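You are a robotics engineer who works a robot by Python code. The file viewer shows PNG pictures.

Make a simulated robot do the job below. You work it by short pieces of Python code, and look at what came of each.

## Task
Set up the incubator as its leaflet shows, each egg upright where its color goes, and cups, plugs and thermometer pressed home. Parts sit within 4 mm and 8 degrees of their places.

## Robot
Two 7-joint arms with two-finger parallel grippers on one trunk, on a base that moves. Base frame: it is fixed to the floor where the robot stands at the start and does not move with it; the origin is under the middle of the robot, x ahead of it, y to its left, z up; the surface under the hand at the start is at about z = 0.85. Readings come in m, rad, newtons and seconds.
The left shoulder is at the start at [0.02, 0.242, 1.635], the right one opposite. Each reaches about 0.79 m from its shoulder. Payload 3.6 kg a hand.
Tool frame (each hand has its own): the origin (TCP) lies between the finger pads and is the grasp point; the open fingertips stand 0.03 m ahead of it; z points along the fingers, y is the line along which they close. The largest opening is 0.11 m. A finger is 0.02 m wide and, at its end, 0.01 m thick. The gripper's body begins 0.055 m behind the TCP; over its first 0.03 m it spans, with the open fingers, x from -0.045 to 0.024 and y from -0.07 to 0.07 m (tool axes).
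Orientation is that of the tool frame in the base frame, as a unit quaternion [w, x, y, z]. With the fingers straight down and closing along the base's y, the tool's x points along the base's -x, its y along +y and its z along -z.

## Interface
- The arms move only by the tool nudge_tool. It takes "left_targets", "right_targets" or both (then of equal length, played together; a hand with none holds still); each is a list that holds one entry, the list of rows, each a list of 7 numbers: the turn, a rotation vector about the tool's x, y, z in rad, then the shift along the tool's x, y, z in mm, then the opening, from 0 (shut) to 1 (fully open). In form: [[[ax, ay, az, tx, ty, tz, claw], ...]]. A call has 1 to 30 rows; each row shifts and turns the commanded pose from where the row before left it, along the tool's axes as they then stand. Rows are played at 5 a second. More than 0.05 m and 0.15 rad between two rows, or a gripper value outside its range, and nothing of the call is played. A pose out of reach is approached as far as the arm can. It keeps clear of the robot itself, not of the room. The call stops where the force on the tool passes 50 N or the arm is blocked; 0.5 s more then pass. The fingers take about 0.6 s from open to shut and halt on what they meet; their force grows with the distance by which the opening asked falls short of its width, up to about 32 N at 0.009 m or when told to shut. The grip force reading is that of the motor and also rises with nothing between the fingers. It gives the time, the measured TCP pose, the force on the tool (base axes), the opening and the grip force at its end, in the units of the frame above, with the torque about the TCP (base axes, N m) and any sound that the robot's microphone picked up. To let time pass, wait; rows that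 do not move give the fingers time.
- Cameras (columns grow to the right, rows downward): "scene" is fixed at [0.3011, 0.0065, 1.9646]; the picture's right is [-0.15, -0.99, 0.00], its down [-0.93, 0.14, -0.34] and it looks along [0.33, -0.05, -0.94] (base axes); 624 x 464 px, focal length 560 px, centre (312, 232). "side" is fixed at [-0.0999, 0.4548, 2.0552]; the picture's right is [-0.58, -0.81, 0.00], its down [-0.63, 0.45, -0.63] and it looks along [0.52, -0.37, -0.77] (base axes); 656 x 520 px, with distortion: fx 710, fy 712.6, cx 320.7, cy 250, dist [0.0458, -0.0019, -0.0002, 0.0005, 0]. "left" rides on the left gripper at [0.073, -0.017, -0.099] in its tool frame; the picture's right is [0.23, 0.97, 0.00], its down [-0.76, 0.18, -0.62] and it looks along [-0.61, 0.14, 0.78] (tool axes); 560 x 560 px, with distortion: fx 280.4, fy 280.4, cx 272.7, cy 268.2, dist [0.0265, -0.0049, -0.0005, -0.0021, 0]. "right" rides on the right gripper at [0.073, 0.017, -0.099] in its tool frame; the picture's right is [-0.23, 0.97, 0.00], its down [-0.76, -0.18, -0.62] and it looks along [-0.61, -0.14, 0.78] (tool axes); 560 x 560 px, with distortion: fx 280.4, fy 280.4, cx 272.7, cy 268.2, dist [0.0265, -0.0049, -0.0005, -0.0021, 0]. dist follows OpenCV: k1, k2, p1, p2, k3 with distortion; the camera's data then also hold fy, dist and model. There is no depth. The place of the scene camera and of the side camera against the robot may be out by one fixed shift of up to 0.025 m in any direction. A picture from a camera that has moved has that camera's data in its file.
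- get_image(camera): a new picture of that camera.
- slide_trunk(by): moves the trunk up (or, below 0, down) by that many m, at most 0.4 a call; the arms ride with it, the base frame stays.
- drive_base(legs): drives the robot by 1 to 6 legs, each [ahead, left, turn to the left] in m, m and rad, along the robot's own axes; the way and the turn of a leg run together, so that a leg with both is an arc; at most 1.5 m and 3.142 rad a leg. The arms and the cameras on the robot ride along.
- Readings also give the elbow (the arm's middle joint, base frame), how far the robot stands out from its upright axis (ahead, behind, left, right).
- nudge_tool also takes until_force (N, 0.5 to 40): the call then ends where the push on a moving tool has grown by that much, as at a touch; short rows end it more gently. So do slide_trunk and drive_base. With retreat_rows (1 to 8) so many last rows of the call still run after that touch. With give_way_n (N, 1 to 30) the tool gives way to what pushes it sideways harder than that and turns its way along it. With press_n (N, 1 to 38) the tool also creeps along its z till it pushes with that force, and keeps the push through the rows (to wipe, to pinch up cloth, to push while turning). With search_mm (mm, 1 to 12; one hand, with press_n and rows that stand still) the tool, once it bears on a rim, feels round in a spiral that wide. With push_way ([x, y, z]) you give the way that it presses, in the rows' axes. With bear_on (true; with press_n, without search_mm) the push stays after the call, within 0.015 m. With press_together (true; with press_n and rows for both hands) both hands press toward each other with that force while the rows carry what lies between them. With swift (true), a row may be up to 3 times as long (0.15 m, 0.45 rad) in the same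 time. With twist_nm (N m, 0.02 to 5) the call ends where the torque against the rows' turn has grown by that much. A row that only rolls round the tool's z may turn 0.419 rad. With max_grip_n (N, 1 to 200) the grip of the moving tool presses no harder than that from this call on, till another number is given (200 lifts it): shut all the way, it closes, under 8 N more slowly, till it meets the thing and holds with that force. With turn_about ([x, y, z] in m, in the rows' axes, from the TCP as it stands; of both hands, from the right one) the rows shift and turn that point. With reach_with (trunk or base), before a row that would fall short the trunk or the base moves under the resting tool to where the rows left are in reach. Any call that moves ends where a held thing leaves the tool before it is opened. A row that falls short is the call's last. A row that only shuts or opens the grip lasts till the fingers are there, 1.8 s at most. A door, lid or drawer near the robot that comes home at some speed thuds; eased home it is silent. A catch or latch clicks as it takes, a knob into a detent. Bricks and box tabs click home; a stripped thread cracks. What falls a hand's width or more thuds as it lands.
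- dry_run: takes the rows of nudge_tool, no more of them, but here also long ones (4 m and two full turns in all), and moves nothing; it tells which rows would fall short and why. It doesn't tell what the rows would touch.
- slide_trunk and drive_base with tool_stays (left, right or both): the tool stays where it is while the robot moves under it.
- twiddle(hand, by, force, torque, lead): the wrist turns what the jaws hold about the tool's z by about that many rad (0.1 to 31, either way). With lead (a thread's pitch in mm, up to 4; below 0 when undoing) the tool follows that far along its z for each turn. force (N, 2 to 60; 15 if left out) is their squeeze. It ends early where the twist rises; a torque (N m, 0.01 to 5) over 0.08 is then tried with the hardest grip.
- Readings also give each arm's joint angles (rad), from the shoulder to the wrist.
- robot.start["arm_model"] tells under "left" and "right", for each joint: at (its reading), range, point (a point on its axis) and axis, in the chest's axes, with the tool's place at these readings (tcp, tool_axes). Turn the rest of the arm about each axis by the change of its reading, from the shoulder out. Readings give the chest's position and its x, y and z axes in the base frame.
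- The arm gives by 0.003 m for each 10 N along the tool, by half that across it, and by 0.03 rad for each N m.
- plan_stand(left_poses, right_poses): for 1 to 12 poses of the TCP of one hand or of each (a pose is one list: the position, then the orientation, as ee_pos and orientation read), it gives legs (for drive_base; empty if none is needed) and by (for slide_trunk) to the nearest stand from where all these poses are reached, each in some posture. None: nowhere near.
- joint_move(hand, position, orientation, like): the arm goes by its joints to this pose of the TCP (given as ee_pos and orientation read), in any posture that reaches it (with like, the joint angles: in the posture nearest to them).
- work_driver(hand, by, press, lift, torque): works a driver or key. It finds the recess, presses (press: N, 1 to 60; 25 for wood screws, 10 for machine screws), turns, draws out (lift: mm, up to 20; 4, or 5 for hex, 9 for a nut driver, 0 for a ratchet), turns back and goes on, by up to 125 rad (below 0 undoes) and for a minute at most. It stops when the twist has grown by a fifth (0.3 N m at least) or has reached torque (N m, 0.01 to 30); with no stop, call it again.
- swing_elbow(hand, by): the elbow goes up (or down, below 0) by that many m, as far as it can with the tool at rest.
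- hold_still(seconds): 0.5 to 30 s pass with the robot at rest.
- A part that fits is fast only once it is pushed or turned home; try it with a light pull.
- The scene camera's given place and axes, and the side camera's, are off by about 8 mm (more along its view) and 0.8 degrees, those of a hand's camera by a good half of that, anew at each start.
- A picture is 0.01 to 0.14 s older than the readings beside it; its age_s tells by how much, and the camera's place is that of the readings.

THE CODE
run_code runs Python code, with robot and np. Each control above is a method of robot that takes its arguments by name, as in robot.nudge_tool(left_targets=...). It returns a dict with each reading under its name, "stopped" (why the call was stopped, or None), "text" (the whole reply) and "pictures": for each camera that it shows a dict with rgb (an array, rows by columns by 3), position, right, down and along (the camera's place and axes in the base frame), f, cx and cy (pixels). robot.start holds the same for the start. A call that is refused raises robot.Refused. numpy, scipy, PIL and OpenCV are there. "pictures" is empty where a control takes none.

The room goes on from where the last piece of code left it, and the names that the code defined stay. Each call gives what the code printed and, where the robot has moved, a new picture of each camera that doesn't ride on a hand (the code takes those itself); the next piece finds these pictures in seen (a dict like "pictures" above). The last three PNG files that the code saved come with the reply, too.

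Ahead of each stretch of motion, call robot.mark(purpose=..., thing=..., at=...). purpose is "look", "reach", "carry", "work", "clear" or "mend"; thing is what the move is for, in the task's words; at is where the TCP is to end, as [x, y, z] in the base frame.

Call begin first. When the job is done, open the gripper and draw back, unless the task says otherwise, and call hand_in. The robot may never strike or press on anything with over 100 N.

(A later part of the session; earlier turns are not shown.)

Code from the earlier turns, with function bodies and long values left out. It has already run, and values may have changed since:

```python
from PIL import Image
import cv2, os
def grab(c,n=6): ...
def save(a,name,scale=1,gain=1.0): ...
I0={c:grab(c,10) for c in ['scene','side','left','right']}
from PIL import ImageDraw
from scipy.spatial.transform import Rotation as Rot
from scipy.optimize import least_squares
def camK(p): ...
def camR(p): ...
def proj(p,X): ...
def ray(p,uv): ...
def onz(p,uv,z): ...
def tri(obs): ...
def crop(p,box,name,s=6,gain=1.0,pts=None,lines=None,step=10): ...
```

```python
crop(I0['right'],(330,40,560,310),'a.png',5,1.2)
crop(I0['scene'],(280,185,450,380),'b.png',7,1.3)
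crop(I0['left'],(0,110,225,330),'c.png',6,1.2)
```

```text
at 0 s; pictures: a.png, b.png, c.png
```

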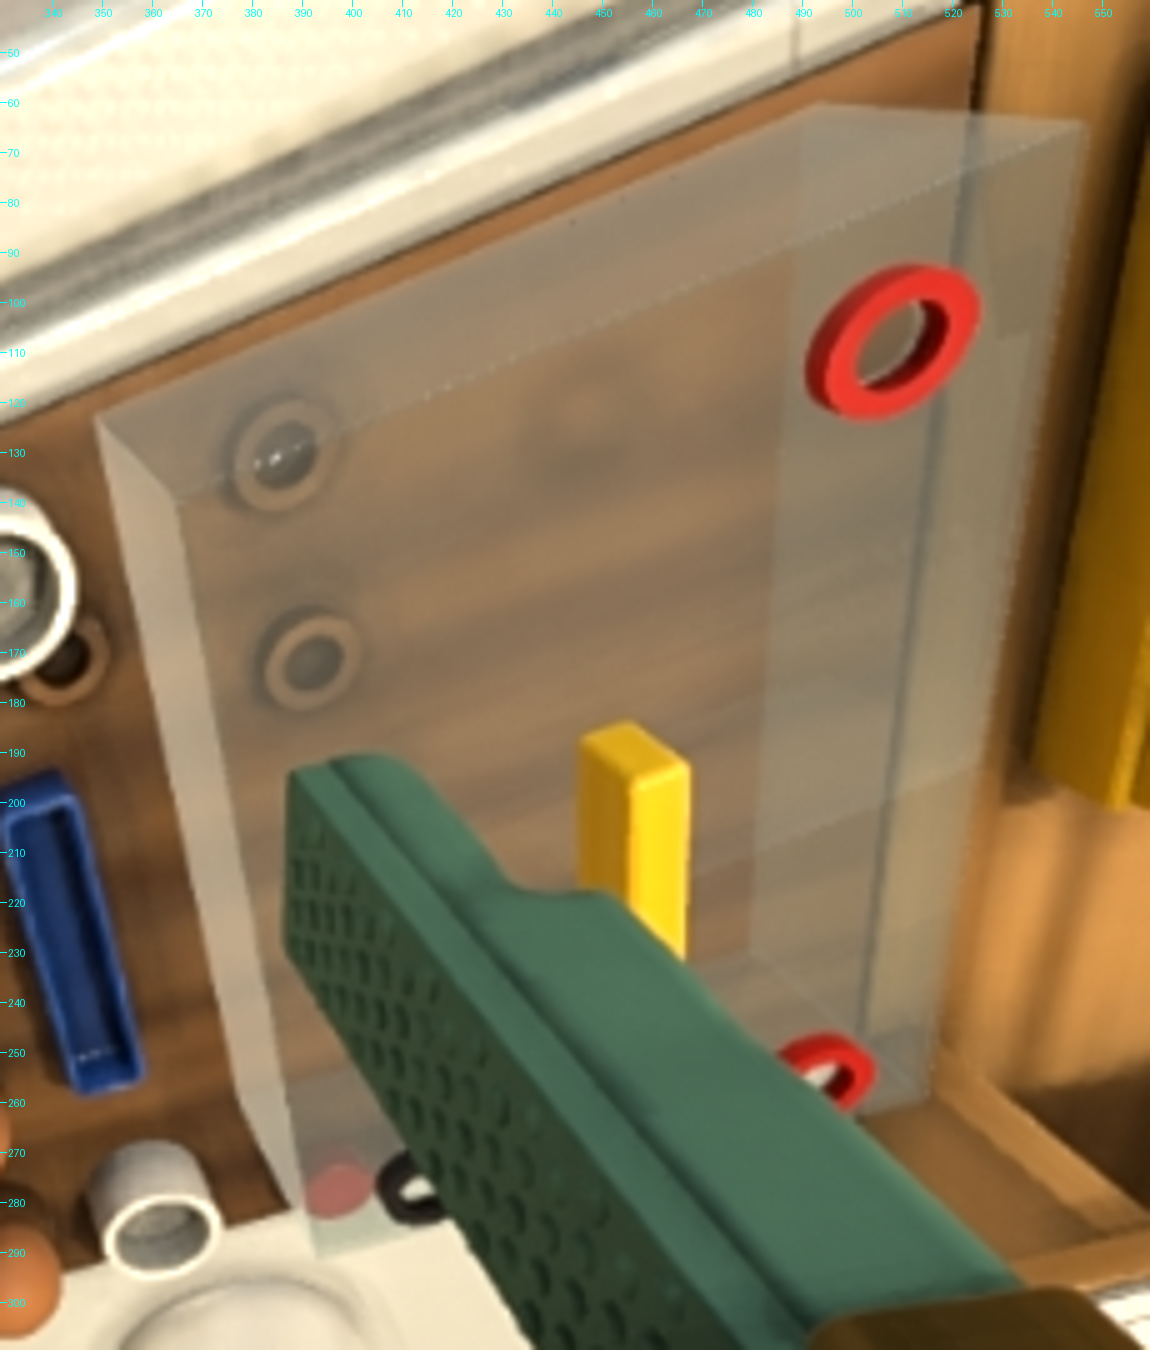

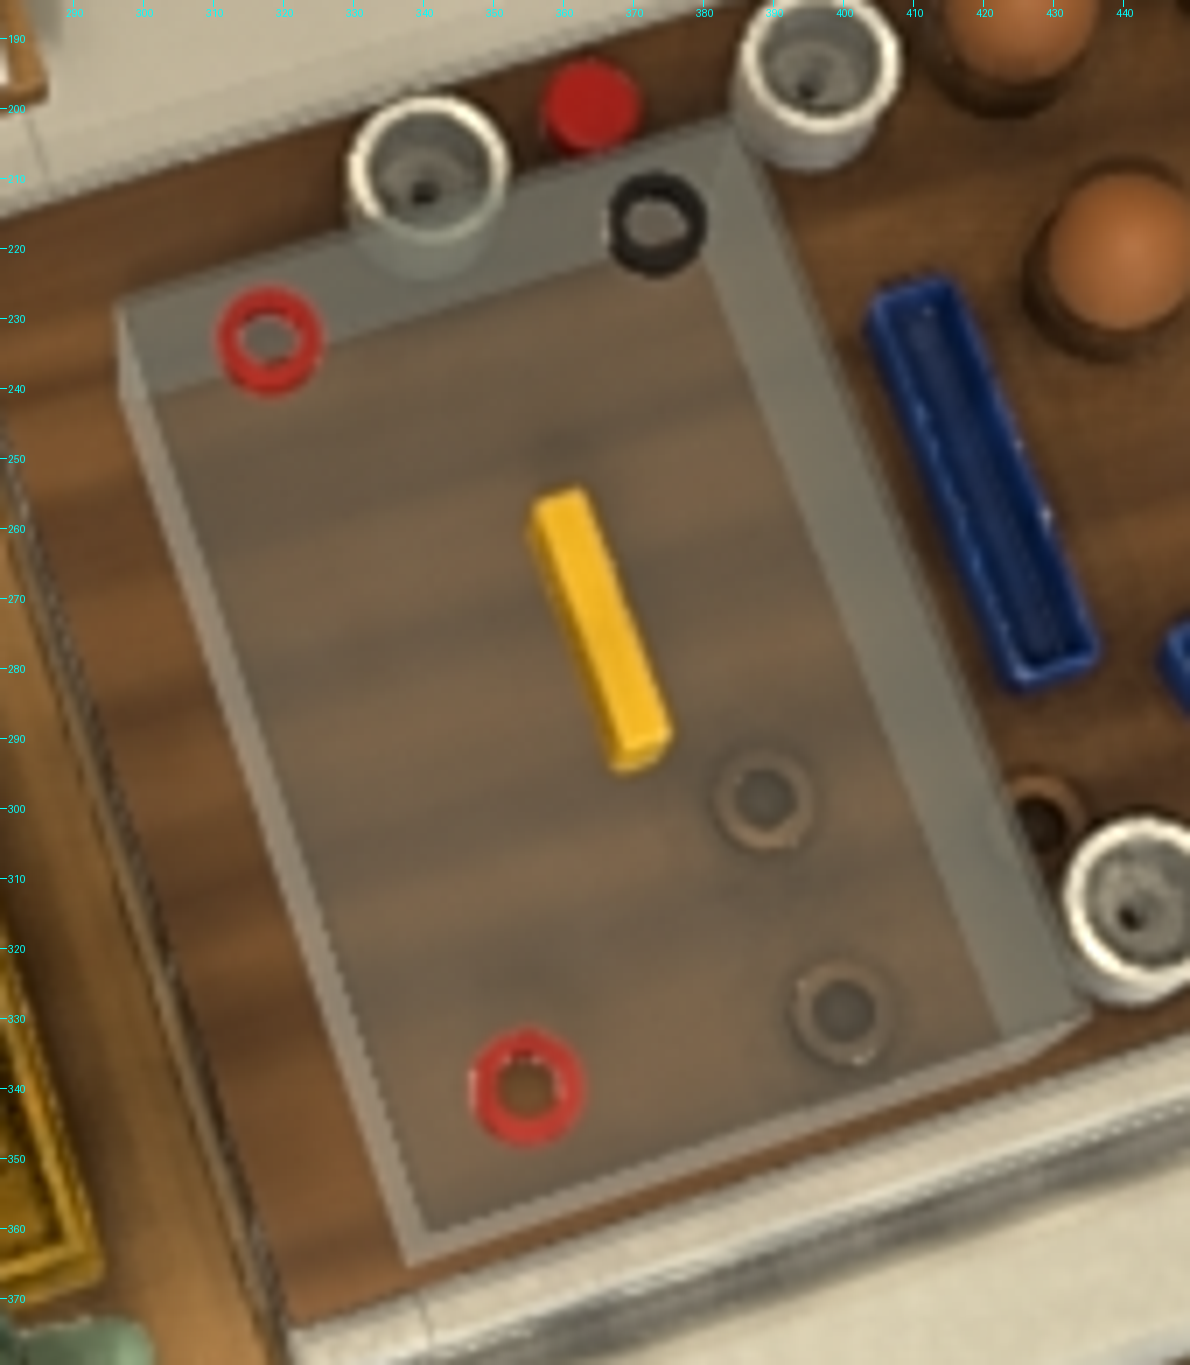

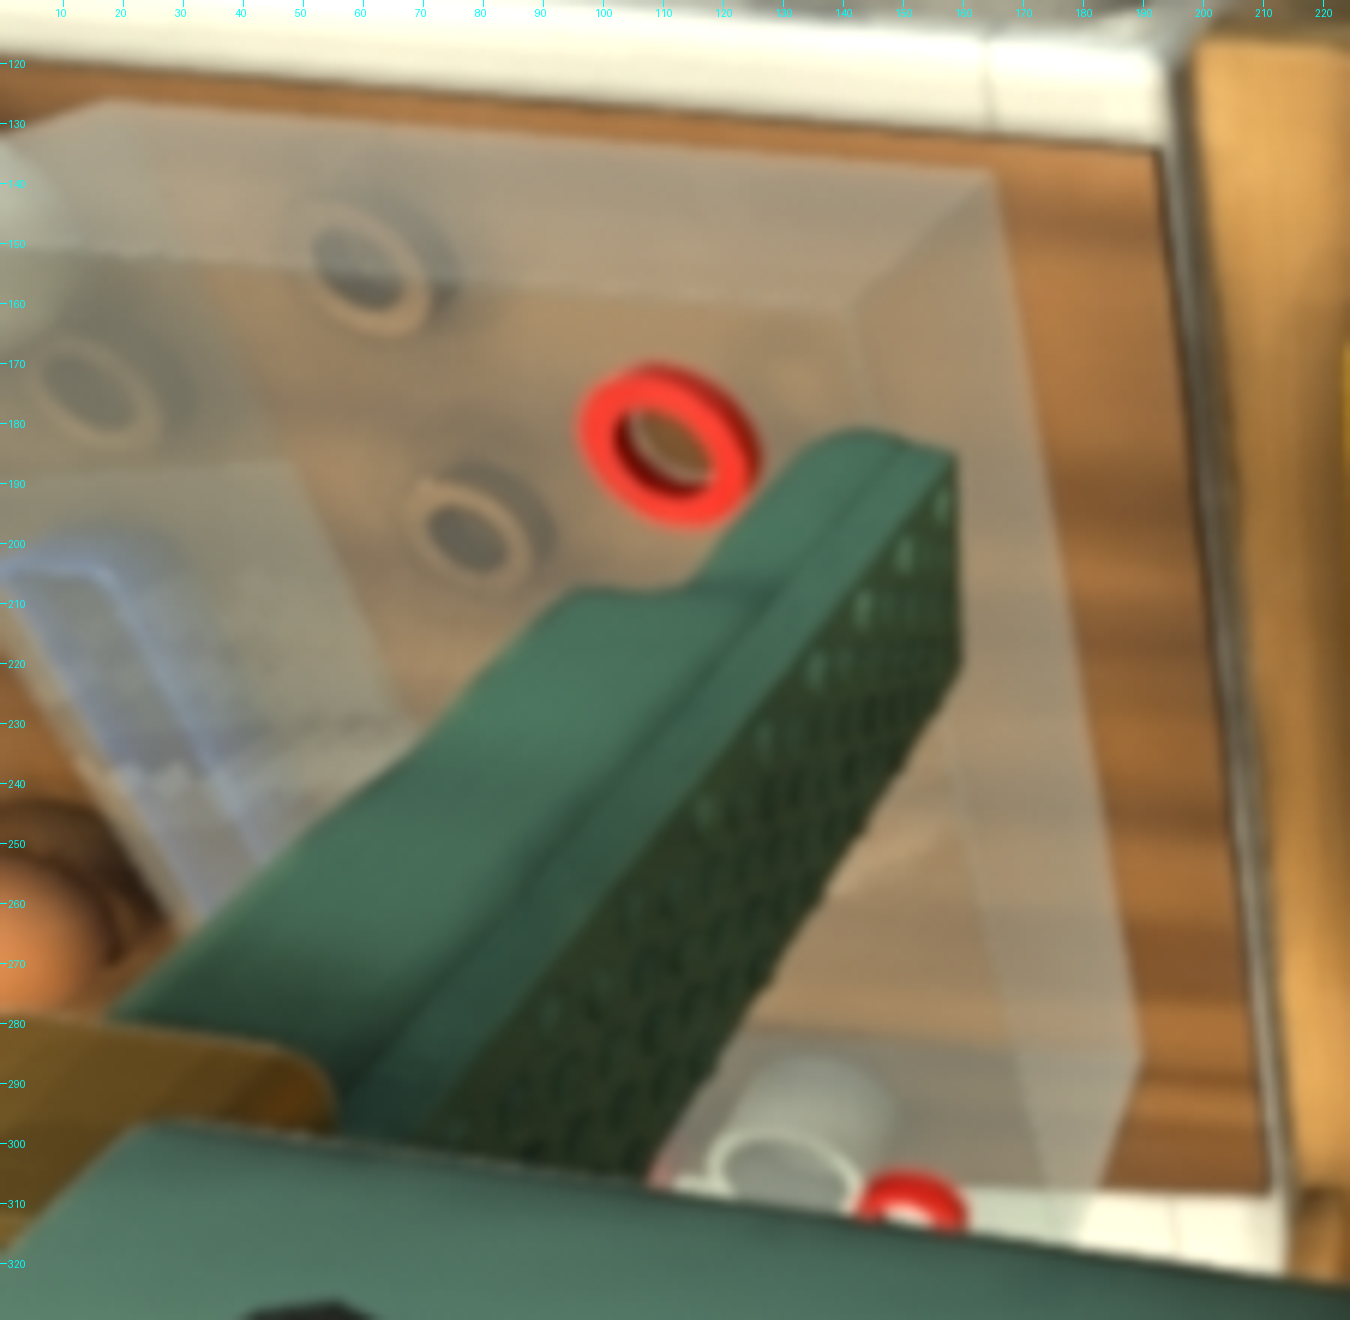

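```python
def q2R(q): return Rot.from_quat([q[1],q[2],q[3],q[0]]).as_matrix()
def R2q(R):
    q=Rot.from_matrix(R).as_quat(); return np.array([q[3],q[0],q[1],q[2]])
IM={}   # id -> dict(cam,p,tp,tR)
def reg(id,cam,p,rd=None):
    e=dict(cam=cam,p=p)
    if cam in('left','right'):
        e['tp']=np.array(rd[cam+'_ee_pos']); e['tR']=q2R(rd[cam+'_orientation'])
    IM[id]=e
for c in I0: reg(c+'0',c,I0[c],robot.start)
OBS=[]
def add(id,org,s,d,sig=0.5):
    for k,v in d.items():
        for o in list(OBS):
            if o[0]==id and o[1]==k: OBS.remove(o)
        OBS.append((id,k,np.array([v[0]/s+org[0]-0.5,v[1]/s+org[1]-0.5]),sig))
add('scene0',(110,255),6,dict(pBL=(360,428),pBM=(551,369),pBR=(739,308),pFL=(421,680),pFM=(619,619),pFR=(813,555)),0.3)
add('scene0',(110,255),6,dict(rBL=(94,337),rBR=(915,82),rFR=(1088,652),rFL=(226,933),fLBL=(157,415),fLBR=(255,393),fLFR=(347,787),fLFL=(248,815),fRBL=(815,212),fRBR=(908,190),fRFR=(1020,566)))
add('side0',(170,290),6,dict(pBL=(366,535),pBM=(515,406),pBR=(659,288),pFL=(540,700),pFM=(692,571),pFR=(836,446)),0.3)
add('side0',(170,290),6,dict(rBL=(66,580),rBR=(709,62),rFR=(1122,406),rFL=(479,1000),fLBL=(163,625),fLBR=(241,555),fLFR=(523,829),fLFL=(439,903),fRBL=(679,197),fRBR=(748,146),fRFL=(958,436)))
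add('left0',(215,140),6,dict(pFR=(398,464),pFM=(656,479),pFL=(913,494),pBR=(372,736),pBM=(601,747),pBL=(830,757)),0.3)
add('left0',(215,140),6,dict(rFR=(82,216),rFL=(1305,291),rBR=(103,868),fRFR=(142,352),fRFL=(279,358),fRBL=(260,788),fRBR=(146,785),fLFR=(1058,403),fLFL=(1195,409)))
add('right0',(160,120),6,dict(c1=(1014,238),c2=(674,367),c3=(202,590),c4=(423,811),c5=(1213,1003),th=(483,472),g1=(650,811)),0.3)
add('right0',(160,120),6,dict(tB_nr=(541,673),tB_fr=(590,732),tB_fl=(943,521),tB_nl=(903,450),tA_nr=(1018,497),tA_nl=(1110,476),tA_fl=(1192,817),tA_fr=(1117,835),eGn=(486,1024),eGf=(586,1178),eWn=(714,952),eWf=(798,1117),eBn=(959,880),eBf=(1027,1056),ring3=(1095,316),tray_nr=(30,456)),0.7)
add('scene0',(385,140),7,dict(c1=(413,1213),c2=(704,1126),c3=(1153,942),c4=(955,684),c5=(85,373),th=(872,1037),g1=(712,657)),0.3)
add('scene0',(385,140),7,dict(tB_nl=(484,1030),tB_fl=(433,955),tB_fr=(773,757),tB_nr=(824,825),tA_fl=(137,613),tA_fr=(215,592),tA_nr=(365,972),tA_nl=(286,998),eBf=(287,319),eWf=(539,243),eGf=(784,170),eBn=(391,565),eWn=(647,485),eGn=(897,407)),0.7)
add('side0',(350,130),7,dict(c1=(761,971),c2=(941,816),c3=(1183,553),c4=(920,445),th=(1021,711),g1=(726,511)),0.3)
add('side0',(350,130),7,dict(tB_fl=(648,800),tB_nl=(718,832),tB_fr=(820,560),tB_nr=(886,585),eBf=(250,412),eWf=(411,290),eGf=(565,168),eBn=(444,538),eWn=(600,410),eGn=(753,287)),0.7)
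add('right0',(330,40),5,dict(Lrn=(900,345),Lt_nl=(1088,123),Lt_nr=(175,500),Lt_fr=(316,1258),Lt_fl=(930,1098),Lb_nl=(815,102),Lb_nr=(95,417),h_nr=(630,785),h_nl=(690,762),ring1=(282,455),ring2=(310,662),g2=(340,1192)),0.7)
add('scene0',(280,185),7,dict(Lrn=(527,1087),Lt_fl=(114,305),Lt_fr=(737,115),Lt_nr=(1092,1017),Lt_nl=(428,1235),Lb_fl=(122,400),Lb_nl=(410,1265),Lb_nr=(1020,1060),c6=(429,168),g2=(592,103),h_nr=(673,735),h_nl=(620,757),ring1=(842,1012),ring2=(765,800),ring3=(1038,822)),0.7)
add('left0',(0,110),6,dict(Lrn=(665,450),Lt_nl=(845,312),Lb_nl=(995,175),Lb_nr=(105,100),Lb_fl=(1142,1055),ring1=(365,270),ring2=(470,537),ring3=(95,392),c6=(785,1175)),0.8)
CAMS=['scene','side','left','right']
CAL={c:np.zeros(6) for c in CAMS}; CAL['common']=np.zeros(3)
def corr(e,cal=None):
    cal=cal or CAL
    p=dict(e['p']); c=e['cam']; R=camR(p); v=cal[c]
    pos=p['position']+R@v[:3]
    if c in('scene','side'): pos=pos+cal['common']
    R2=R@Rot.from_rotvec(v[3:]).as_matrix()
    p['position']=pos; p['right'],p['down'],p['along']=R2.T
    return p
def C(id): return corr(IM[id])
PTS={}
EXTRA=[]  # functions (cal,pts)->residual list
def bundle(verbose=True):
    global CAL
    names=sorted({o[1] for o in OBS if sum(1 for q in OBS if q[1]==o[1])>=2})
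    x0=[CAL[c] for c in CAMS]+[CAL['common']]
    for n in names:
        x0.append(PTS[n] if n in PTS else tri([(C(o[0]),o[2]) for o in OBS if o[1]==n])[0])
    x0=np.concatenate(x0); idx={n:i for i,n in enumerate(names)}
    G={}
    for o in OBS:
        if o[1] in idx: G.setdefault(o[0],[]).append(o)
    G={k:(np.array([idx[o[1]] for o in v]),np.array([o[2] for o in v]),np.array([o[3] for o in v]),[o[1] for o in v]) for k,v in G.items()}
    def un(x):
        cal={c:x[6*i:6*i+6] for i,c in enumerate(CAMS)}; cal['common']=x[24:27]
        return cal,x[27:].reshape(-1,3)
    def f(x):
        cal,P=un(x); r=[]
        for k,(ii,uv,sg,_) in G.items():
            r.append(((proj(corr(IM[k],cal),P[ii])-uv)/sg[:,None]).ravel())
        for c in CAMS:
            k=1 if c in('scene','side') else 0.55
            r.append(cal[c]/(k*np.array([.005,.005,.008,.009,.009,.009])))
        r.append(cal['common']/0.012)
        D={n:P[i] for n,i in idx.items()}
        for g in EXTRA: r.append(np.ravel(g(cal,D)))
        return np.concatenate(r)
    s=least_squares(f,x0,loss='soft_l1',f_scale=2.0,x_scale=0.01)
    cal,P=un(s.x); CAL=cal
    for n,i in idx.items(): PTS[n]=P[i].copy()
    cov=np.linalg.inv(s.jac.T@s.jac); sd=np.sqrt(np.diag(cov))
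    if verbose:
        print('cost',s.cost,len(s.fun))
        for i,c in enumerate(CAMS): print(c,np.round(cal[c][:3]*1000,1),np.round(np.degrees(cal[c][3:]),2),'sd',np.round(sd[6*i:6*i+3]*1000,1),np.round(np.degrees(sd[6*i+3:6*i+6]),2))
        print('common',np.round(cal['common']*1000,1))
        for k,(ii,uv,sg,nn) in G.items():
            e=proj(C(k),P[ii])-uv
            print(k,'rms',np.round(np.sqrt((e**2).mean()),2),[(n,np.round(x,1).tolist()) for n,x in zip(nn,e) if np.abs(x).max()>1.3])
    return {n:sd[27+3*i:30+3*i] for n,i in idx.items()}
def flat(names,sig=0.0004):
    def g(cal,D):
        z=np.array([D[n][2] for n in names if n in D]); return (z-z.mean())/sig
    return g
EXTRA[:]=[flat(['pBL','pBM','pBR','pFL','pFM','pFR']),flat(['c1','c2','c3','c4','c5','c6']),flat(['rBL','rBR','rFR','rFL']),flat(['g1','g2']),flat(['Lt_nl','Lt_nr','Lt_fl','Lt_fr']),flat(['Lb_nl','Lb_nr','Lb_fl']),flat(['ring1','ring2','ring3']),flat(['eGn','eGf','eWn','eWf','eBn','eBf'],0.001),flat(['fLBL','fLBR','fLFR','fLFL','fRBL','fRBR','fRFR','fRFL']),flat(['tA_nl','tA_nr','tA_fl','tA_fr','tB_nl','tB_nr','tB_fl','tB_fr'])]
sd=bundle()
for n in sorted(PTS): print(n,np.round(PTS[n],4),np.round(sd[n]*1000,1))
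for h in ['left','right']:
    e=IM[h+'0']
    T=np.array([[sx*.01,sy*.055,.03] for sy in(-1,1) for sx in(1,-1)])
    print(h,proj(e['p'],e['tp']+T@e['tR'].T).round(1).tolist(),proj(C(h+'0'),e['tp']+T@e['tR'].T).round(1).tolist())
```

```text
cost 38.076678726672164 365
scene [ 4.7 -3.5  9.3] [-0.79  0.6  -0.12] sd [4.6 4.6 6.4] [0.28 0.25 0.19]
side [-1.1  3.9 -8.9] [-0.   -0.08  0.52] sd [4.3 4.7 7.4] [0.22 0.22 0.2 ]
left [-1.2  1.8 -0.7] [-0.37  0.09  0.19] sd [2.5 2.3 3.2] [0.22 0.2  0.19]
right [ 0.9 -1.8 -1.3] [ 0.05  0.13 -0.3 ] sd [2.5 2.4 3.2] [0.19 0.2  0.19]
common [  1.4  -7.  -11.6]
scene0 rms 0.26 []
side0 rms 0.24 []
left0 rms 0.26 []
right0 rms 0.2 []
Lb_fl [ 0.654  -0.0397  0.8637] [5.  2.9 5.2]
Lb_nl [ 0.3998 -0.0815  0.8637] [3.1 2.5 5.2]
Lb_nr [ 0.4288 -0.2579  0.8638] [3.3 2.6 5.2]
Lrn [ 0.4302 -0.1114  0.9595] [3.1 2.3 4.4]
Lt_fl [ 0.6535 -0.0389  0.9518] [4.7 2.8 4.5]
Lt_fr [ 0.6824 -0.216   0.9518] [5.  2.7 4.5]
Lt_nl [ 0.3997 -0.0815  0.9518] [3.  2.4 4.4]
Lt_nr [ 0.4284 -0.2575  0.9518] [3.2 2.5 4.5]
c1 [ 0.4618 -0.2934  0.8942] [3.3 2.7 4.9]
c2 [ 0.4739 -0.3777  0.8941] [3.4 3.1 4.9]
c3 [ 0.506  -0.5143  0.894 ] [3.8 4.2 4.9]
c4 [ 0.588  -0.48    0.8942] [4.3 4.  4.9]
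c5 [ 0.7176 -0.2546  0.8941] [5.2 2.8 4.9]
c6 [ 0.6999 -0.1366  0.8941] [5.2 2.7 4.9]
eBf [ 0.7246 -0.3156  0.8972] [5.4 3.2 5.1]
eBn [ 0.6456 -0.3289  0.8974] [4.7 3.1 5.1]
eGf [ 0.75   -0.4723  0.8972] [5.7 4.2 5.1]
eGn [ 0.6714 -0.4851  0.8971] [5.1 4.2 5.1]
eWf [ 0.7371 -0.3942  0.897 ] [5.5 3.7 5.1]
eWn [ 0.6584 -0.407   0.8971] [4.9 3.6 5.1]
fLBL [0.5272 0.2815 0.8995] [4.  4.6 4.8]
fLBR [0.5314 0.2512 0.8996] [4.  4.3 4.8]
fLFL [0.4029 0.2613 0.8996] [3.3 4.4 4.8]
fLFR [0.4078 0.2303 0.8996] [3.3 4.1 4.8]
fRBL [0.5614 0.0728 0.8996] [4.  3.1 4.8]
fRBR [0.5652 0.0428 0.8997] [4.  3.  4.8]
fRFL [0.4371 0.0529 0.8997] [3.3 2.9 4.8]
fRFR [0.4425 0.0229 0.8996] [3.3 2.8 4.8]
g1 [ 0.6072 -0.4157  0.8883] [4.4 3.6 5.1]
g2 [ 0.7154 -0.1865  0.8883] [5.3 2.8 5.1]
h_nl [ 0.5064 -0.1471  0.9797] [3.6 2.5 4.6]
h_nr [ 0.5087 -0.1607  0.9813] [3.6 2.4 4.6]
pBL [0.5136 0.2184 0.9042] [3.8 4.  4.8]
pBM [0.5238 0.1582 0.9043] [3.8 3.6 4.8]
pBR [0.5337 0.0984 0.9042] [3.8 3.2 4.7]
pFL [0.4354 0.2056 0.9043] [3.3 3.9 4.8]
pFM [0.4447 0.1452 0.9042] [3.3 3.5 4.8]
pFR [0.4546 0.0853 0.9041] [3.3 3.1 4.7]
rBL [0.555  0.2986 0.9019] [4.2 4.7 4.8]
rBR [0.5983 0.0356 0.9019] [4.3 3.  4.8]
rFL [0.371  0.2682 0.9019] [3.2 4.4 4.8]
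rFR [0.414 0.006 0.902] [3.1 2.7 4.8]
ring1 [ 0.4482 -0.2093  0.8735] [3.3 2.5 5.1]
ring2 [ 0.509  -0.1998  0.8735] [3.7 2.5 5.1]
ring3 [ 0.4917 -0.2731  0.8735] [3.6 2.7 5.1]
tA_fl [ 0.6458 -0.2567  0.8866] [4.7 2.8 5. ]
tA_fr [ 0.6482 -0.2795  0.8866] [4.8 2.9 5. ]
tA_nl [ 0.5293 -0.2741  0.8866] [3.9 2.7 5. ]
tA_nr [ 0.5313 -0.2977  0.8866] [3.9 2.8 5. ]
tB_fl [ 0.5337 -0.3175  0.8866] [3.9 2.9 5. ]
tB_fr [ 0.5761 -0.4264  0.8866] [4.3 3.7 5. ]
tB_nl [ 0.5113 -0.3257  0.8866] [3.7 3.  5. ]
tB_nr [ 0.5547 -0.4352  0.8866] [4.1 3.7 5. ]
th [ 0.4933 -0.4332  0.8858] [3.7 3.6 5.2]
left [[164.7, 190.2], [165.1, 226.2], [377.5, 235.4], [361.7, 264.4]] [[166.8, 185.2], [167.1, 221.5], [378.7, 230.1], [362.9, 259.3]]
right [[166.6, 232.7], [182.6, 262.0], [379.4, 187.4], [379.1, 223.5]] [[165.3, 236.1], [181.1, 265.0], [376.3, 193.0], [376.0, 228.3]]
at 0 s; pictures: none, as the robot has not moved
```

```python
def Rz(a): return Rot.from_euler('z',a,degrees=True).as_matrix()
R0=np.diag([-1.,1,-1])
def Rdown(yaw): return Rz(yaw)@R0
def pose(p,yaw): return list(map(float,p))+list(map(float,R2q(Rdown(yaw))))
print('towel top',tri([(C('scene0'),(378.5,90)),(C('side0'),(318.5,112.5))]))
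print('towel top rim',onz(C('scene0'),[(348,90),(409,90),(378.5,65),(378.5,115)],1.09))
print('towel base',onz(C('scene0'),[(341,150),(393,155),(366,172)],0.862))
print('leaflet',[tri([(C('scene0'),a),(C('side0'),b)]) for a,b in [((244.5,39.5),(214.5,81)),((280.5,196),(278.5,222)),((50.5,264.5),(99,354))]])
print('fridge',tri([(C('scene0'),(362,430)),(C('left0'),(148,6))]), onz(C('right0'),[(125,152),(160,175),(519,4)],0.85))
ps=[pose([0.75,-0.472,0.92],9),pose([0.506,-0.514,0.91],9),pose([0.467,0.256,0.93],9),pose([0.514,0.218,0.94],70),pose([0.53,0.26,1.06],45),pose([0.7,-0.137,0.91],9),pose([0.43,0.085,0.93],70)]
for sub in [ps,ps[:2]+ps[5:6],ps[2:5]+ps[6:]]:
    r=robot.plan_stand(right_poses=sub); print(r)
```

```text
towel top (array([ 0.84337015, -0.21775609,  1.08292759]), [array([0.1, 0.1]), array([-0.1, -0.1])])
towel top rim [[ 0.84708741 -0.16241235  1.09      ]
 [ 0.83142135 -0.26939105  1.09      ]
 [ 0.89038278 -0.22573085  1.09      ]
 [ 0.78981173 -0.20632399  1.09      ]]
towel base [[ 0.84574418 -0.16343308  0.862     ]
 [ 0.81760059 -0.2720473   0.862     ]
 [ 0.78672755 -0.20727308  0.862     ]]
leaflet [(array([0.84719293, 0.00428055, 1.25964637]), [array([-0.3, -0.4]), array([0.4, 0.3])]), (array([ 0.70094177, -0.01816457,  1.00237484]), [array([-0.2, -0.2]), array([0.2, 0.1])]), (array([0.63229771, 0.39378314, 1.00234312]), [array([-0.1, -0.1]), array([0.2, 0.1])])]
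fridge (array([ 0.27783448, -0.10970369,  0.81969408]), [array([0.1, 0.3]), array([0.1, 0.6])]) [[ 0.39915635 -0.58965236  0.85      ]
 [ 0.44272731 -0.55465259  0.85      ]
 [ 0.35334484 -0.05763992  0.85      ]]
{'stopped': None, 'text': 'legs: [[0.0, -0.15, 0.0], [0.0, 0.0, 1.047]]\nby: -0.5', 'legs': [[0.0, -0.15, 0.0], [0.0, 0.0, 1.047]], 'by': -0.5, 'pictures': {}}
{'stopped': None, 'text': 'legs: [[0.0, -0.15, 0.0], [0.0, 0.0, 0.524]]\nby: -0.6', 'legs': [[0.0, -0.15, 0.0], [0.0, 0.0, 0.524]], 'by': -0.6, 'pictures': {}}
{'stopped': None, 'text': 'legs: [[0.075, 0.15, 0.0], [0.0, 0.0, 0.262]]\nby: -0.4', 'legs': [[0.075, 0.15, 0.0], [0.0, 0.0, 0.262]], 'by': -0.4, 'pictures': {}}
at 0 s; pictures: scene, side
```

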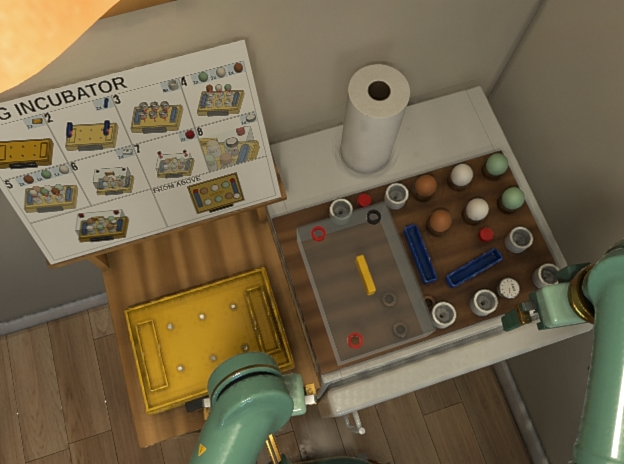

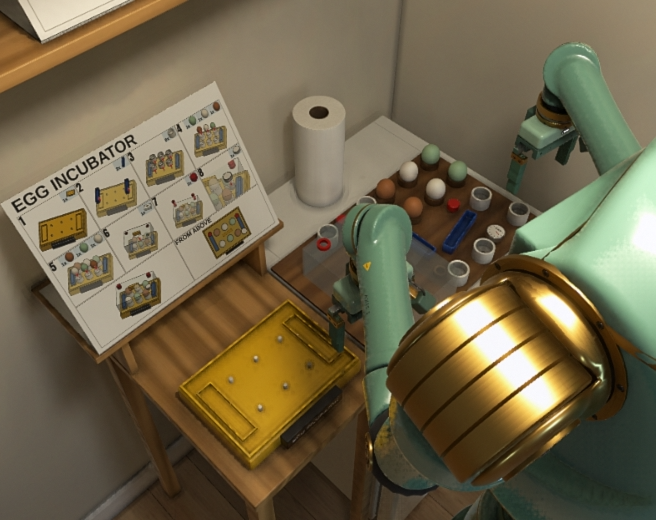

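```python
crop(I0['left'],(0,0,420,130),'a.png',3,1.5,step=20)
crop(I0['scene'],(240,330,624,464),'b.png',3,1.5,step=20)
crop(I0['side'],(250,380,656,520),'c.png',3,1.6,step=20)
AM=robot.start['arm_model']
def fk(h,q):
    m=AM[h]; R=np.eye(3); t=np.zeros(3); P=[];A=[]
    for i in range(7):
        a=np.array(m['axis'][i]); a=a/np.linalg.norm(a); p=np.array(m['point'][i])
        P.append(R@p+t); A.append(R@a)
        Ri=Rot.from_rotvec(a*(q[i]-m['at'][i])).as_matrix()
        t=t+R@(p-Ri@p); R=R@Ri
    return R@np.array(m['tcp'])+t, R@np.array(m['tool_axes']).T, np.array(P), np.array(A)
for h in ['left','right']:
    print(h,np.round(fk(h,np.zeros(7))[2],3),np.round(fk(h,np.zeros(7))[3],2),fk(h,np.zeros(7))[0])
for z in [0,0.1,0.2,0.3]:
    print(z,onz(C('left0'),[(265,0),(300,9),(330,8),(350,0)],z).round(3).tolist(), onz(C('scene0'),[(300,460),(335,457),(375,462)],z).round(3).tolist())
print('right wall skirting',onz(C('scene0'),[(497,362),(545,462)],0.0), onz(C('right0'),[(150,0),(195,95)],0.0))
```

```text
left [[ 0.02   0.174  0.   ]
 [ 0.02   0.242  0.   ]
 [ 0.02   0.242 -0.093]
 [ 0.049  0.242 -0.312]
 [ 0.02   0.242 -0.404]
 [ 0.02   0.242 -0.6  ]
 [ 0.02   0.242 -0.655]] [[ 0.   -1.    0.  ]
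 [ 1.   -0.    0.  ]
 [-0.    0.    1.  ]
 [-0.   -1.    0.  ]
 [-0.    0.    1.  ]
 [-0.   -0.87  0.5 ]
 [-0.    0.    1.  ]] [ 0.01967992  0.24176939 -0.78976076]
right [[ 0.02  -0.174  0.   ]
 [ 0.019 -0.241  0.   ]
 [ 0.02  -0.241 -0.093]
 [ 0.049 -0.242 -0.312]
 [ 0.02  -0.242 -0.404]
 [ 0.02  -0.242 -0.6  ]
 [ 0.02  -0.242 -0.655]] [[ 0.   -1.    0.  ]
 [-1.    0.   -0.  ]
 [ 0.   -0.   -1.  ]
 [-0.   -1.    0.  ]
 [ 0.   -0.   -1.  ]
 [ 0.   -0.87 -0.5 ]
 [ 0.   -0.   -1.  ]] [ 0.01987373 -0.24171461 -0.78970225]
0 [[0.186, -0.01, 0.0], [0.18, 0.106, 0.0], [0.156, 0.2, 0.0], [0.124, 0.256, 0.0]] [[0.197, 0.029, 0.0], [0.189, -0.084, 0.0], [0.154, -0.209, 0.0]]
0.1 [[0.193, -0.007, 0.1], [0.188, 0.1, 0.1], [0.165, 0.187, 0.1], [0.136, 0.238, 0.1]] [[0.203, 0.027, 0.1], [0.195, -0.08, 0.1], [0.162, -0.199, 0.1]]
0.2 [[0.2, -0.003, 0.2], [0.195, 0.094, 0.2], [0.175, 0.173, 0.2], [0.148, 0.22, 0.2]] [[0.209, 0.026, 0.2], [0.201, -0.076, 0.2], [0.17, -0.188, 0.2]]
0.3 [[0.207, -0.0, 0.3], [0.202, 0.088, 0.3], [0.184, 0.159, 0.3], [0.16, 0.202, 0.3]] [[0.214, 0.024, 0.3], [0.207, -0.072, 0.3], [0.178, -0.178, 0.3]]
right wall skirting [[ 4.01978804e-01 -6.80605354e-01 -2.22044605e-16]
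 [ 7.05853632e-02 -7.53151697e-01  2.22044605e-16]] [[ 0.13168139 -0.71456901  0.        ]
 [ 0.41178408 -0.6756227   0.        ]]
at 0 s; pictures: a.png, b.png, c.png
```

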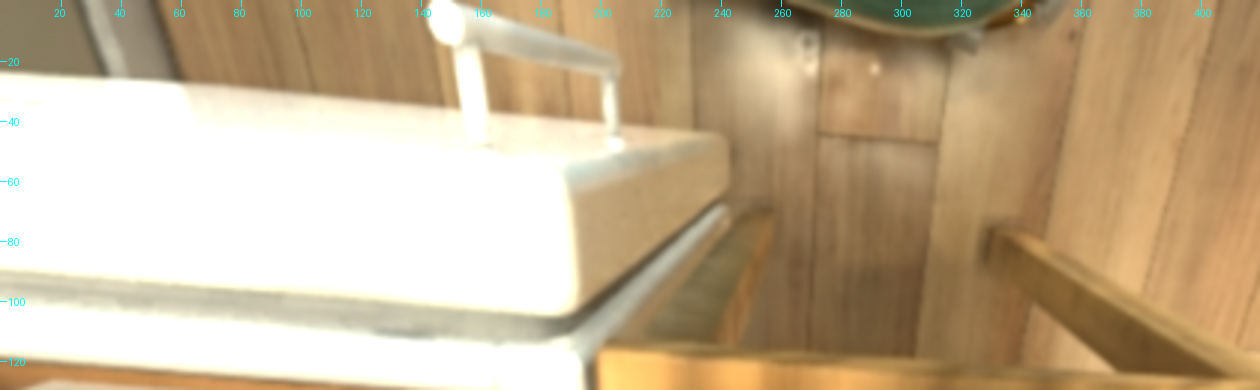

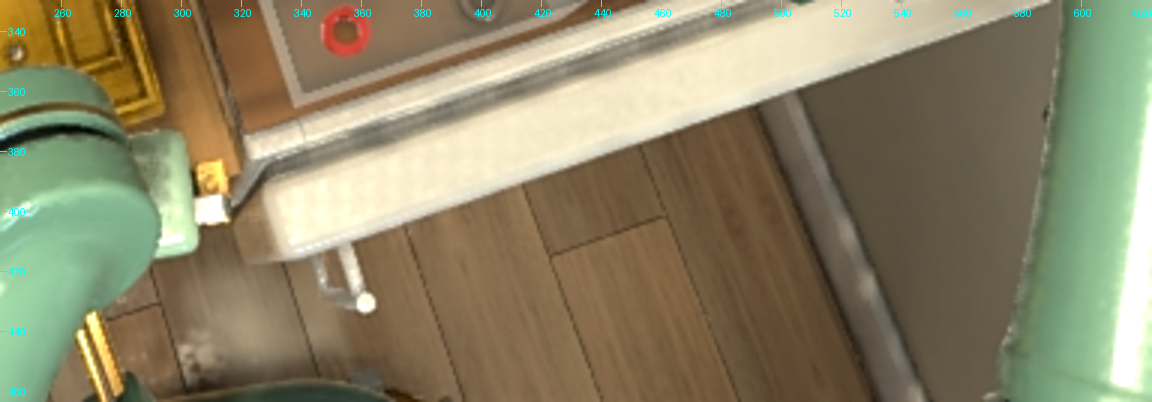

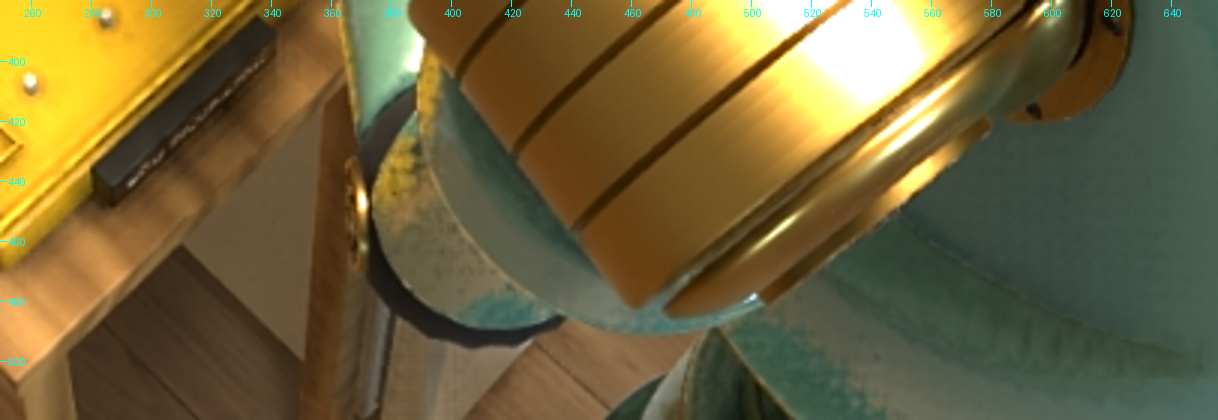

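```python
for x in [0.58,0.6,0.62,0.64,0.68,0.72,0.8]:
    r=robot.plan_stand(right_poses=[pose([x,-0.24,0.95],0)]); print(x,r['text'].replace('\n',' '))
def rel_row(p0,R0_,p1,R1,g):
    return list(Rot.from_matrix(R0_.T@R1).as_rotvec())+list(R0_.T@(np.array(p1)-p0)*1000)+[g]
p0=np.array(robot.start['right_ee_pos']); Rr=q2R(robot.start['right_orientation'])
for x in [0.6,0.63,0.66,0.7]:
    r=robot.dry_run(right_targets=[[rel_row(p0,Rr,[x,-0.24,0.95],Rdown(0),1)]]); print(x,r)
```

```text
0.58 legs: [] by: -0.6
0.6 legs: [] by: -0.6
0.62 legs: [[0.0, 0.0, 0.262]] by: -0.5
0.64 legs: [[0.075, 0.075, 0.0]] by: -0.5
0.68 legs: [[0.075, 0.075, 0.0], [0.0, 0.0, 0.262]] by: -0.5
0.72 legs: [[0.075, 0.075, 0.0], [0.0, 0.0, 0.262]] by: -0.6
0.8 legs: [[0.075, -0.375, 0.0], [0.0, 0.0, 1.047]] by: -0.6
0.6 {'stopped': None, 'text': 'right hand would fall short: row 1 (row 1: the arm is stretched; short by 0.176 m and 0.0 rad; the last pose is in reach with the trunk moved by -0.4 m; with reach_with the robot looks for a place from which the rows are in reach)', 'right hand would fall short': 'row 1 (row 1: the arm is stretched; short by 0.176 m and 0.0 rad; the last pose is in reach with the trunk moved by -0.4 m; with reach_with the robot looks for a place from which the rows are in reach)', 'pictures': {}}
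0.63 {'stopped': None, 'text': 'right hand would fall short: row 1 (row 1: the arm is stretched; short by 0.199 m and 0.0 rad; the last pose is in reach with the trunk moved by -0.45 m; with reach_with the robot looks for a place from which the rows are in reach)', 'right hand would fall short': 'row 1 (row 1: the arm is stretched; short by 0.199 m and 0.0 rad; the last pose is in reach with the trunk moved by -0.45 m; with reach_with the robot looks for a place from which the rows are in reach)', 'pictures': {}}
0.66 {'stopped': None, 'text': 'right hand would fall short: row 1 (row 1: the arm is stretched; short by 0.222 m and 0.0 rad; the last pose is in reach with the trunk moved by -0.55 m; with reach_with the robot looks for a place from which the rows are in reach)', 'right hand would fall short': 'row 1 (row 1: the arm is stretched; short by 0.222 m and 0.0 rad; the last pose is in reach with the trunk moved by -0.55 m; with reach_with the robot looks for a place from which the rows are in reach)', 'pictures': {}}
0.7 {'stopped': None, 'text': 'right hand would fall short: row 1 (row 1: the arm is stretched; short by 0.255 m and 0.0 rad; the last pose is in reach with the trunk moved by -0.55 m; with reach_with the robot looks for a place from which the rows are in reach)', 'right hand would fall short': 'row 1 (row 1: the arm is stretched; short by 0.255 m and 0.0 rad; the last pose is in reach with the trunk moved by -0.55 m; with reach_with the robot looks for a place from which the rows are in reach)', 'pictures': {}}
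at 0 s; pictures: scene, side
```

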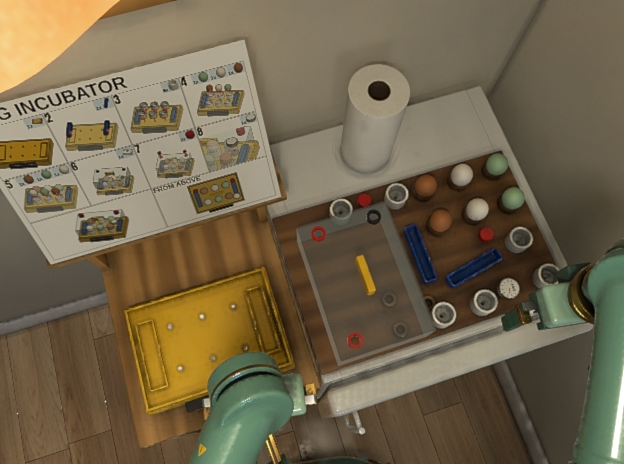

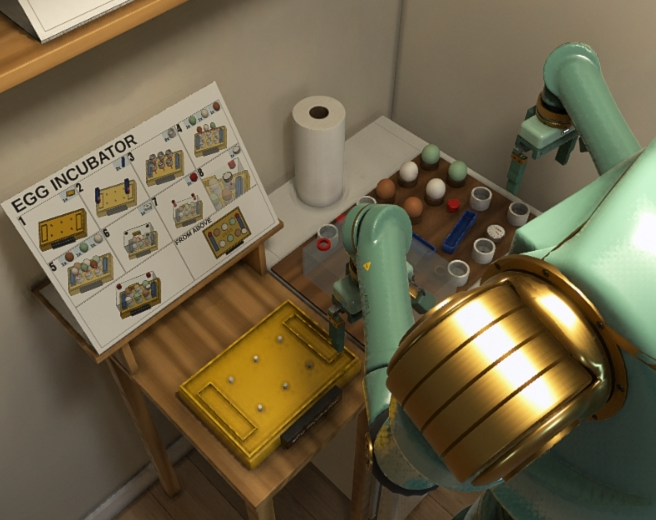

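```python
print('door',onz(C('scene0'),[(336,414),(420,388),(500,361),(585,332)],0.84).round(3).tolist())
print('door bottom',onz(C('left0'),[(2,24),(120,33),(238,44)],0.05).round(3).tolist())
def ik(h,p,R,q0,chest,cR,w=0.02):
    lo,hi=np.array(AM[h]['range']).T
    pc=cR.T@(np.array(p)-chest); Rc=cR.T@R
    def f(q):
        t,Rt,_,_=fk(h,q); return np.r_[(t-pc)*100,Rot.from_matrix(Rc.T@Rt).as_rotvec()*30,w*(q-q0)]
    s=least_squares(f,np.clip(q0,lo+.11,hi-.11),bounds=(lo+.1,hi-.1))
    t,Rt,P,_=fk(h,s.x)
    return s.x,np.linalg.norm(t-pc),chest+cR@P[3]
chest=np.array([0.015,-0.15,1.255]); cR=Rz(62)
q=np.array(robot.start['right_joint angles'])
for n,p,y in [('tA',[.589,-.277,.905],9),('fL',[.467,.256,.935],9),('tB',[.544,-.376,.905],-69),('fR',[.5,.048,.935],9),('c1',[.462,-.293,.907],-81),('c1up',[.462,-.293,1.03],-60),('pBL',[.514,.218,.937],99),('c3',[.506,-.514,.907],9),('eGf',[.75,-.472,.92],9),('pFR',[.455,.085,.96],99),('lid',[.541,-.148,.99],9),('lid2',[.485,.152,1.12],-81),('plugL',[.527,.264,1.02],60)]:
    q,e,el=ik('right',p,Rdown(y),q,chest,cR); print(n,q.round(2),round(e,4),el.round(3))
```

```text
door [[0.314, -0.065, 0.84], [0.336, -0.231, 0.84], [0.362, -0.396, 0.84], [0.392, -0.577, 0.84]]
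door bottom [[0.441, -0.806, 0.05], [0.374, -0.449, 0.05], [0.312, -0.074, 0.05]]
tA [-0.44  0.52  0.89  1.94  1.71 -2.52  1.42] 0.0 [ 0.346 -0.411  1.012]
fL [ 0.91 -0.04 -0.06  0.88  0.84 -2.26  1.81] 0.0 [ 0.35  -0.006  1.088]
tB [-0.57  0.31  1.19  2.02  1.74 -2.57  2.52] 0.0 [ 0.274 -0.433  1.006]
fR [ 0.37  0.56 -0.19  1.82  1.88 -2.76  2.45] 0.0 [ 0.438 -0.213  1.017]
c1 [-0.88  0.29  0.88  2.36  1.57 -2.15  2.9 ] 0.01 [ 0.236 -0.487  1.055]
c1up [-1.05  0.58  1.27  2.41  2.23 -2.39  2.9 ] 0.0301 [ 0.312 -0.522  1.126]
pBL [ 0.88  0.2  -0.29  0.99  1.2  -2.3   0.33] 0.0 [ 0.404 -0.046  1.081]
c3 [-0.65  0.21  1.55  1.84  1.69 -2.5   0.66] 0.0 [ 0.236 -0.449  1.016]
eGf [-0.34  1.02  1.13  0.76  1.35 -1.98  0.34] 0.0 [ 0.468 -0.409  1.118]
pFR [ 0.57  0.65 -0.51  1.84  1.95 -2.6   1.05] 0.0 [ 0.47  -0.188  1.054]
lid [ 0.65  1.81 -1.06  2.19  1.87 -1.35  1.75] 0.0 [ 0.502 -0.407  1.302]
lid2 [-0.76  2.47  0.38  1.59  2.76 -1.1   2.9 ] 0.0509 [ 0.492 -0.164  1.418]
plugL [-1.05  2.47  0.69  1.5   2.33 -1.1   0.88] 0.0999 [ 0.506 -0.126  1.362]
at 0 s; pictures: none, as the robot has not moved
```

```python
RD=robot.start
def show(r,h='right'):
    global RD
    RD=r
    R=q2R(r[h+'_orientation']); yaw=np.degrees(np.arctan2(-R[1,0],-R[0,0])); tilt=np.degrees(np.arccos(np.clip(-R[2,2],-1,1)))
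    print('t',r['t'],'stop',r['stopped'],'| p',np.round(r[h+'_ee_pos'],4),'yaw %.2f tilt %.2f'%(yaw,tilt),'F',r[h+'_contact_force'],'T',r[h+'_wrist_torque'],'w',r[h+'_grip_width'],'gf',r[h+'_grip_force'],'q',r[h+'_joint angles'],'elb',r[h+'_elbow'],'chest',r['chest position'])
    known=set(robot.start.keys())
    for k in r:
        if k not in known: print('  ',k,':',r[k])
th=np.radians(62); a=np.sin(th)/th; b=(1-np.cos(th))/th
leg=np.linalg.solve([[a,-b],[b,a]],[0.013,-0.15]); print(leg)
robot.mark(purpose='reach',thing='first water trough (take a stand that reaches tray and incubator)',at=[0.517,0.031,1.2])
r=robot.drive_base(legs=[[float(leg[0]),float(leg[1]),float(th)]])
print(r['text']); RD=r
```

```text
[-0.06945181 -0.14210296]
t: 3.8
left_ee_pos: [0.1299, 0.1749, 1.1536]
left_orientation: [0.0, -0.517, 0.856, -0.001]
left_contact_force: [0.0, 0.5, 0.2]
left_wrist_torque: [-0.01, 0.0, -0.01]
left_grip_width: 0.1097
left_grip_force: 0.0
left_joint angles: [0.222, -0.016, -0.637, 1.513, 0.838, -2.101, 1.361]
left_elbow: [-0.1283, 0.0494, 1.3365]
right_ee_pos: [0.5155, 0.0333, 1.2001]
right_orientation: [-0.001, -0.518, 0.855, -0.001]
right_contact_force: [-1.3, -0.3, 0.1]
right_wrist_torque: [-0.02, -0.02, 0.03]
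right_grip_width: 0.1099
right_grip_force: 0.1
right_joint angles: [0.258, 0.059, 0.314, 1.578, 0.838, -2.334, 0.539]
right_elbow: [0.3107, -0.1653, 1.344]
trunk travel left (down, up): [-0.749, 0.015]
robot x, y, heading: [0.0126, -0.1524, 1.087]
stands out: [0.453, 0.303, 0.306, 0.429]
chest position: [0.0145, -0.1521, 1.6357]
chest axes: [[0.4626, 0.8866, 0.0005], [-0.8866, 0.4626, -0.0002], [-0.0004, -0.0003, 1.0]]
at 4 s; pictures: scene, side
```

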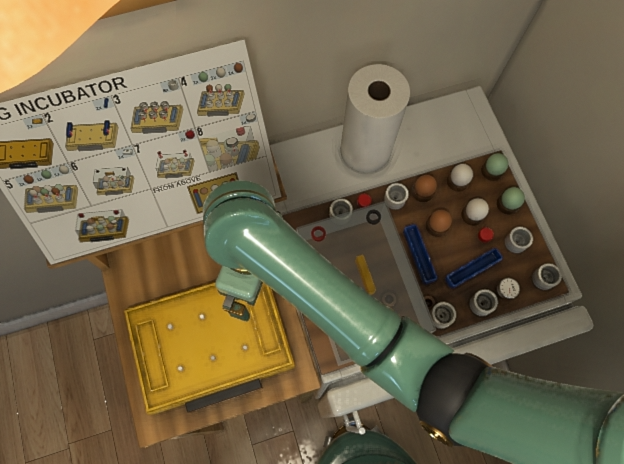

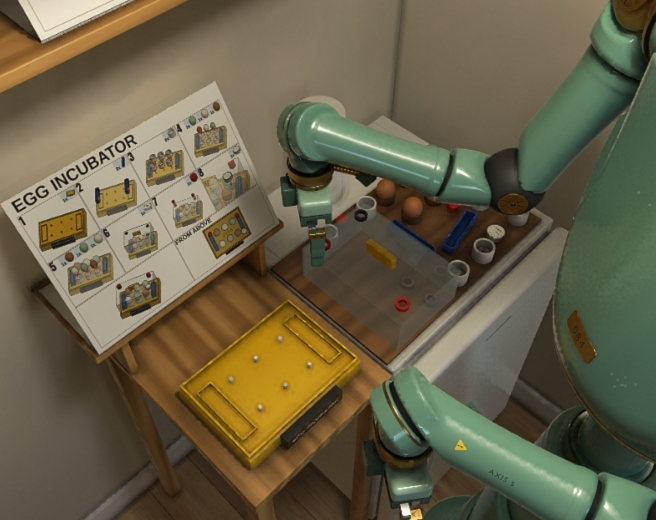

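```python
def snap(id,cam='right',n=4):
    p=grab(cam,n); reg(id,cam,p,RD); return p
snap('right1'); snap('side1','side'); snap('scene1','scene')
def pp(id,names=None):
    names=names or list(PTS); return proj(C(id),np.array([PTS[n] for n in names]))
crop(IM['right1']['p'],(0,0,560,400),'a.png',3,1.2,pts=pp('right1'),step=20)
crop(IM['side1']['p'],(280,170,500,380),'b.png',6,1.3,pts=pp('side1'))
```

```text
at 4 s; pictures: a.png, b.png
```

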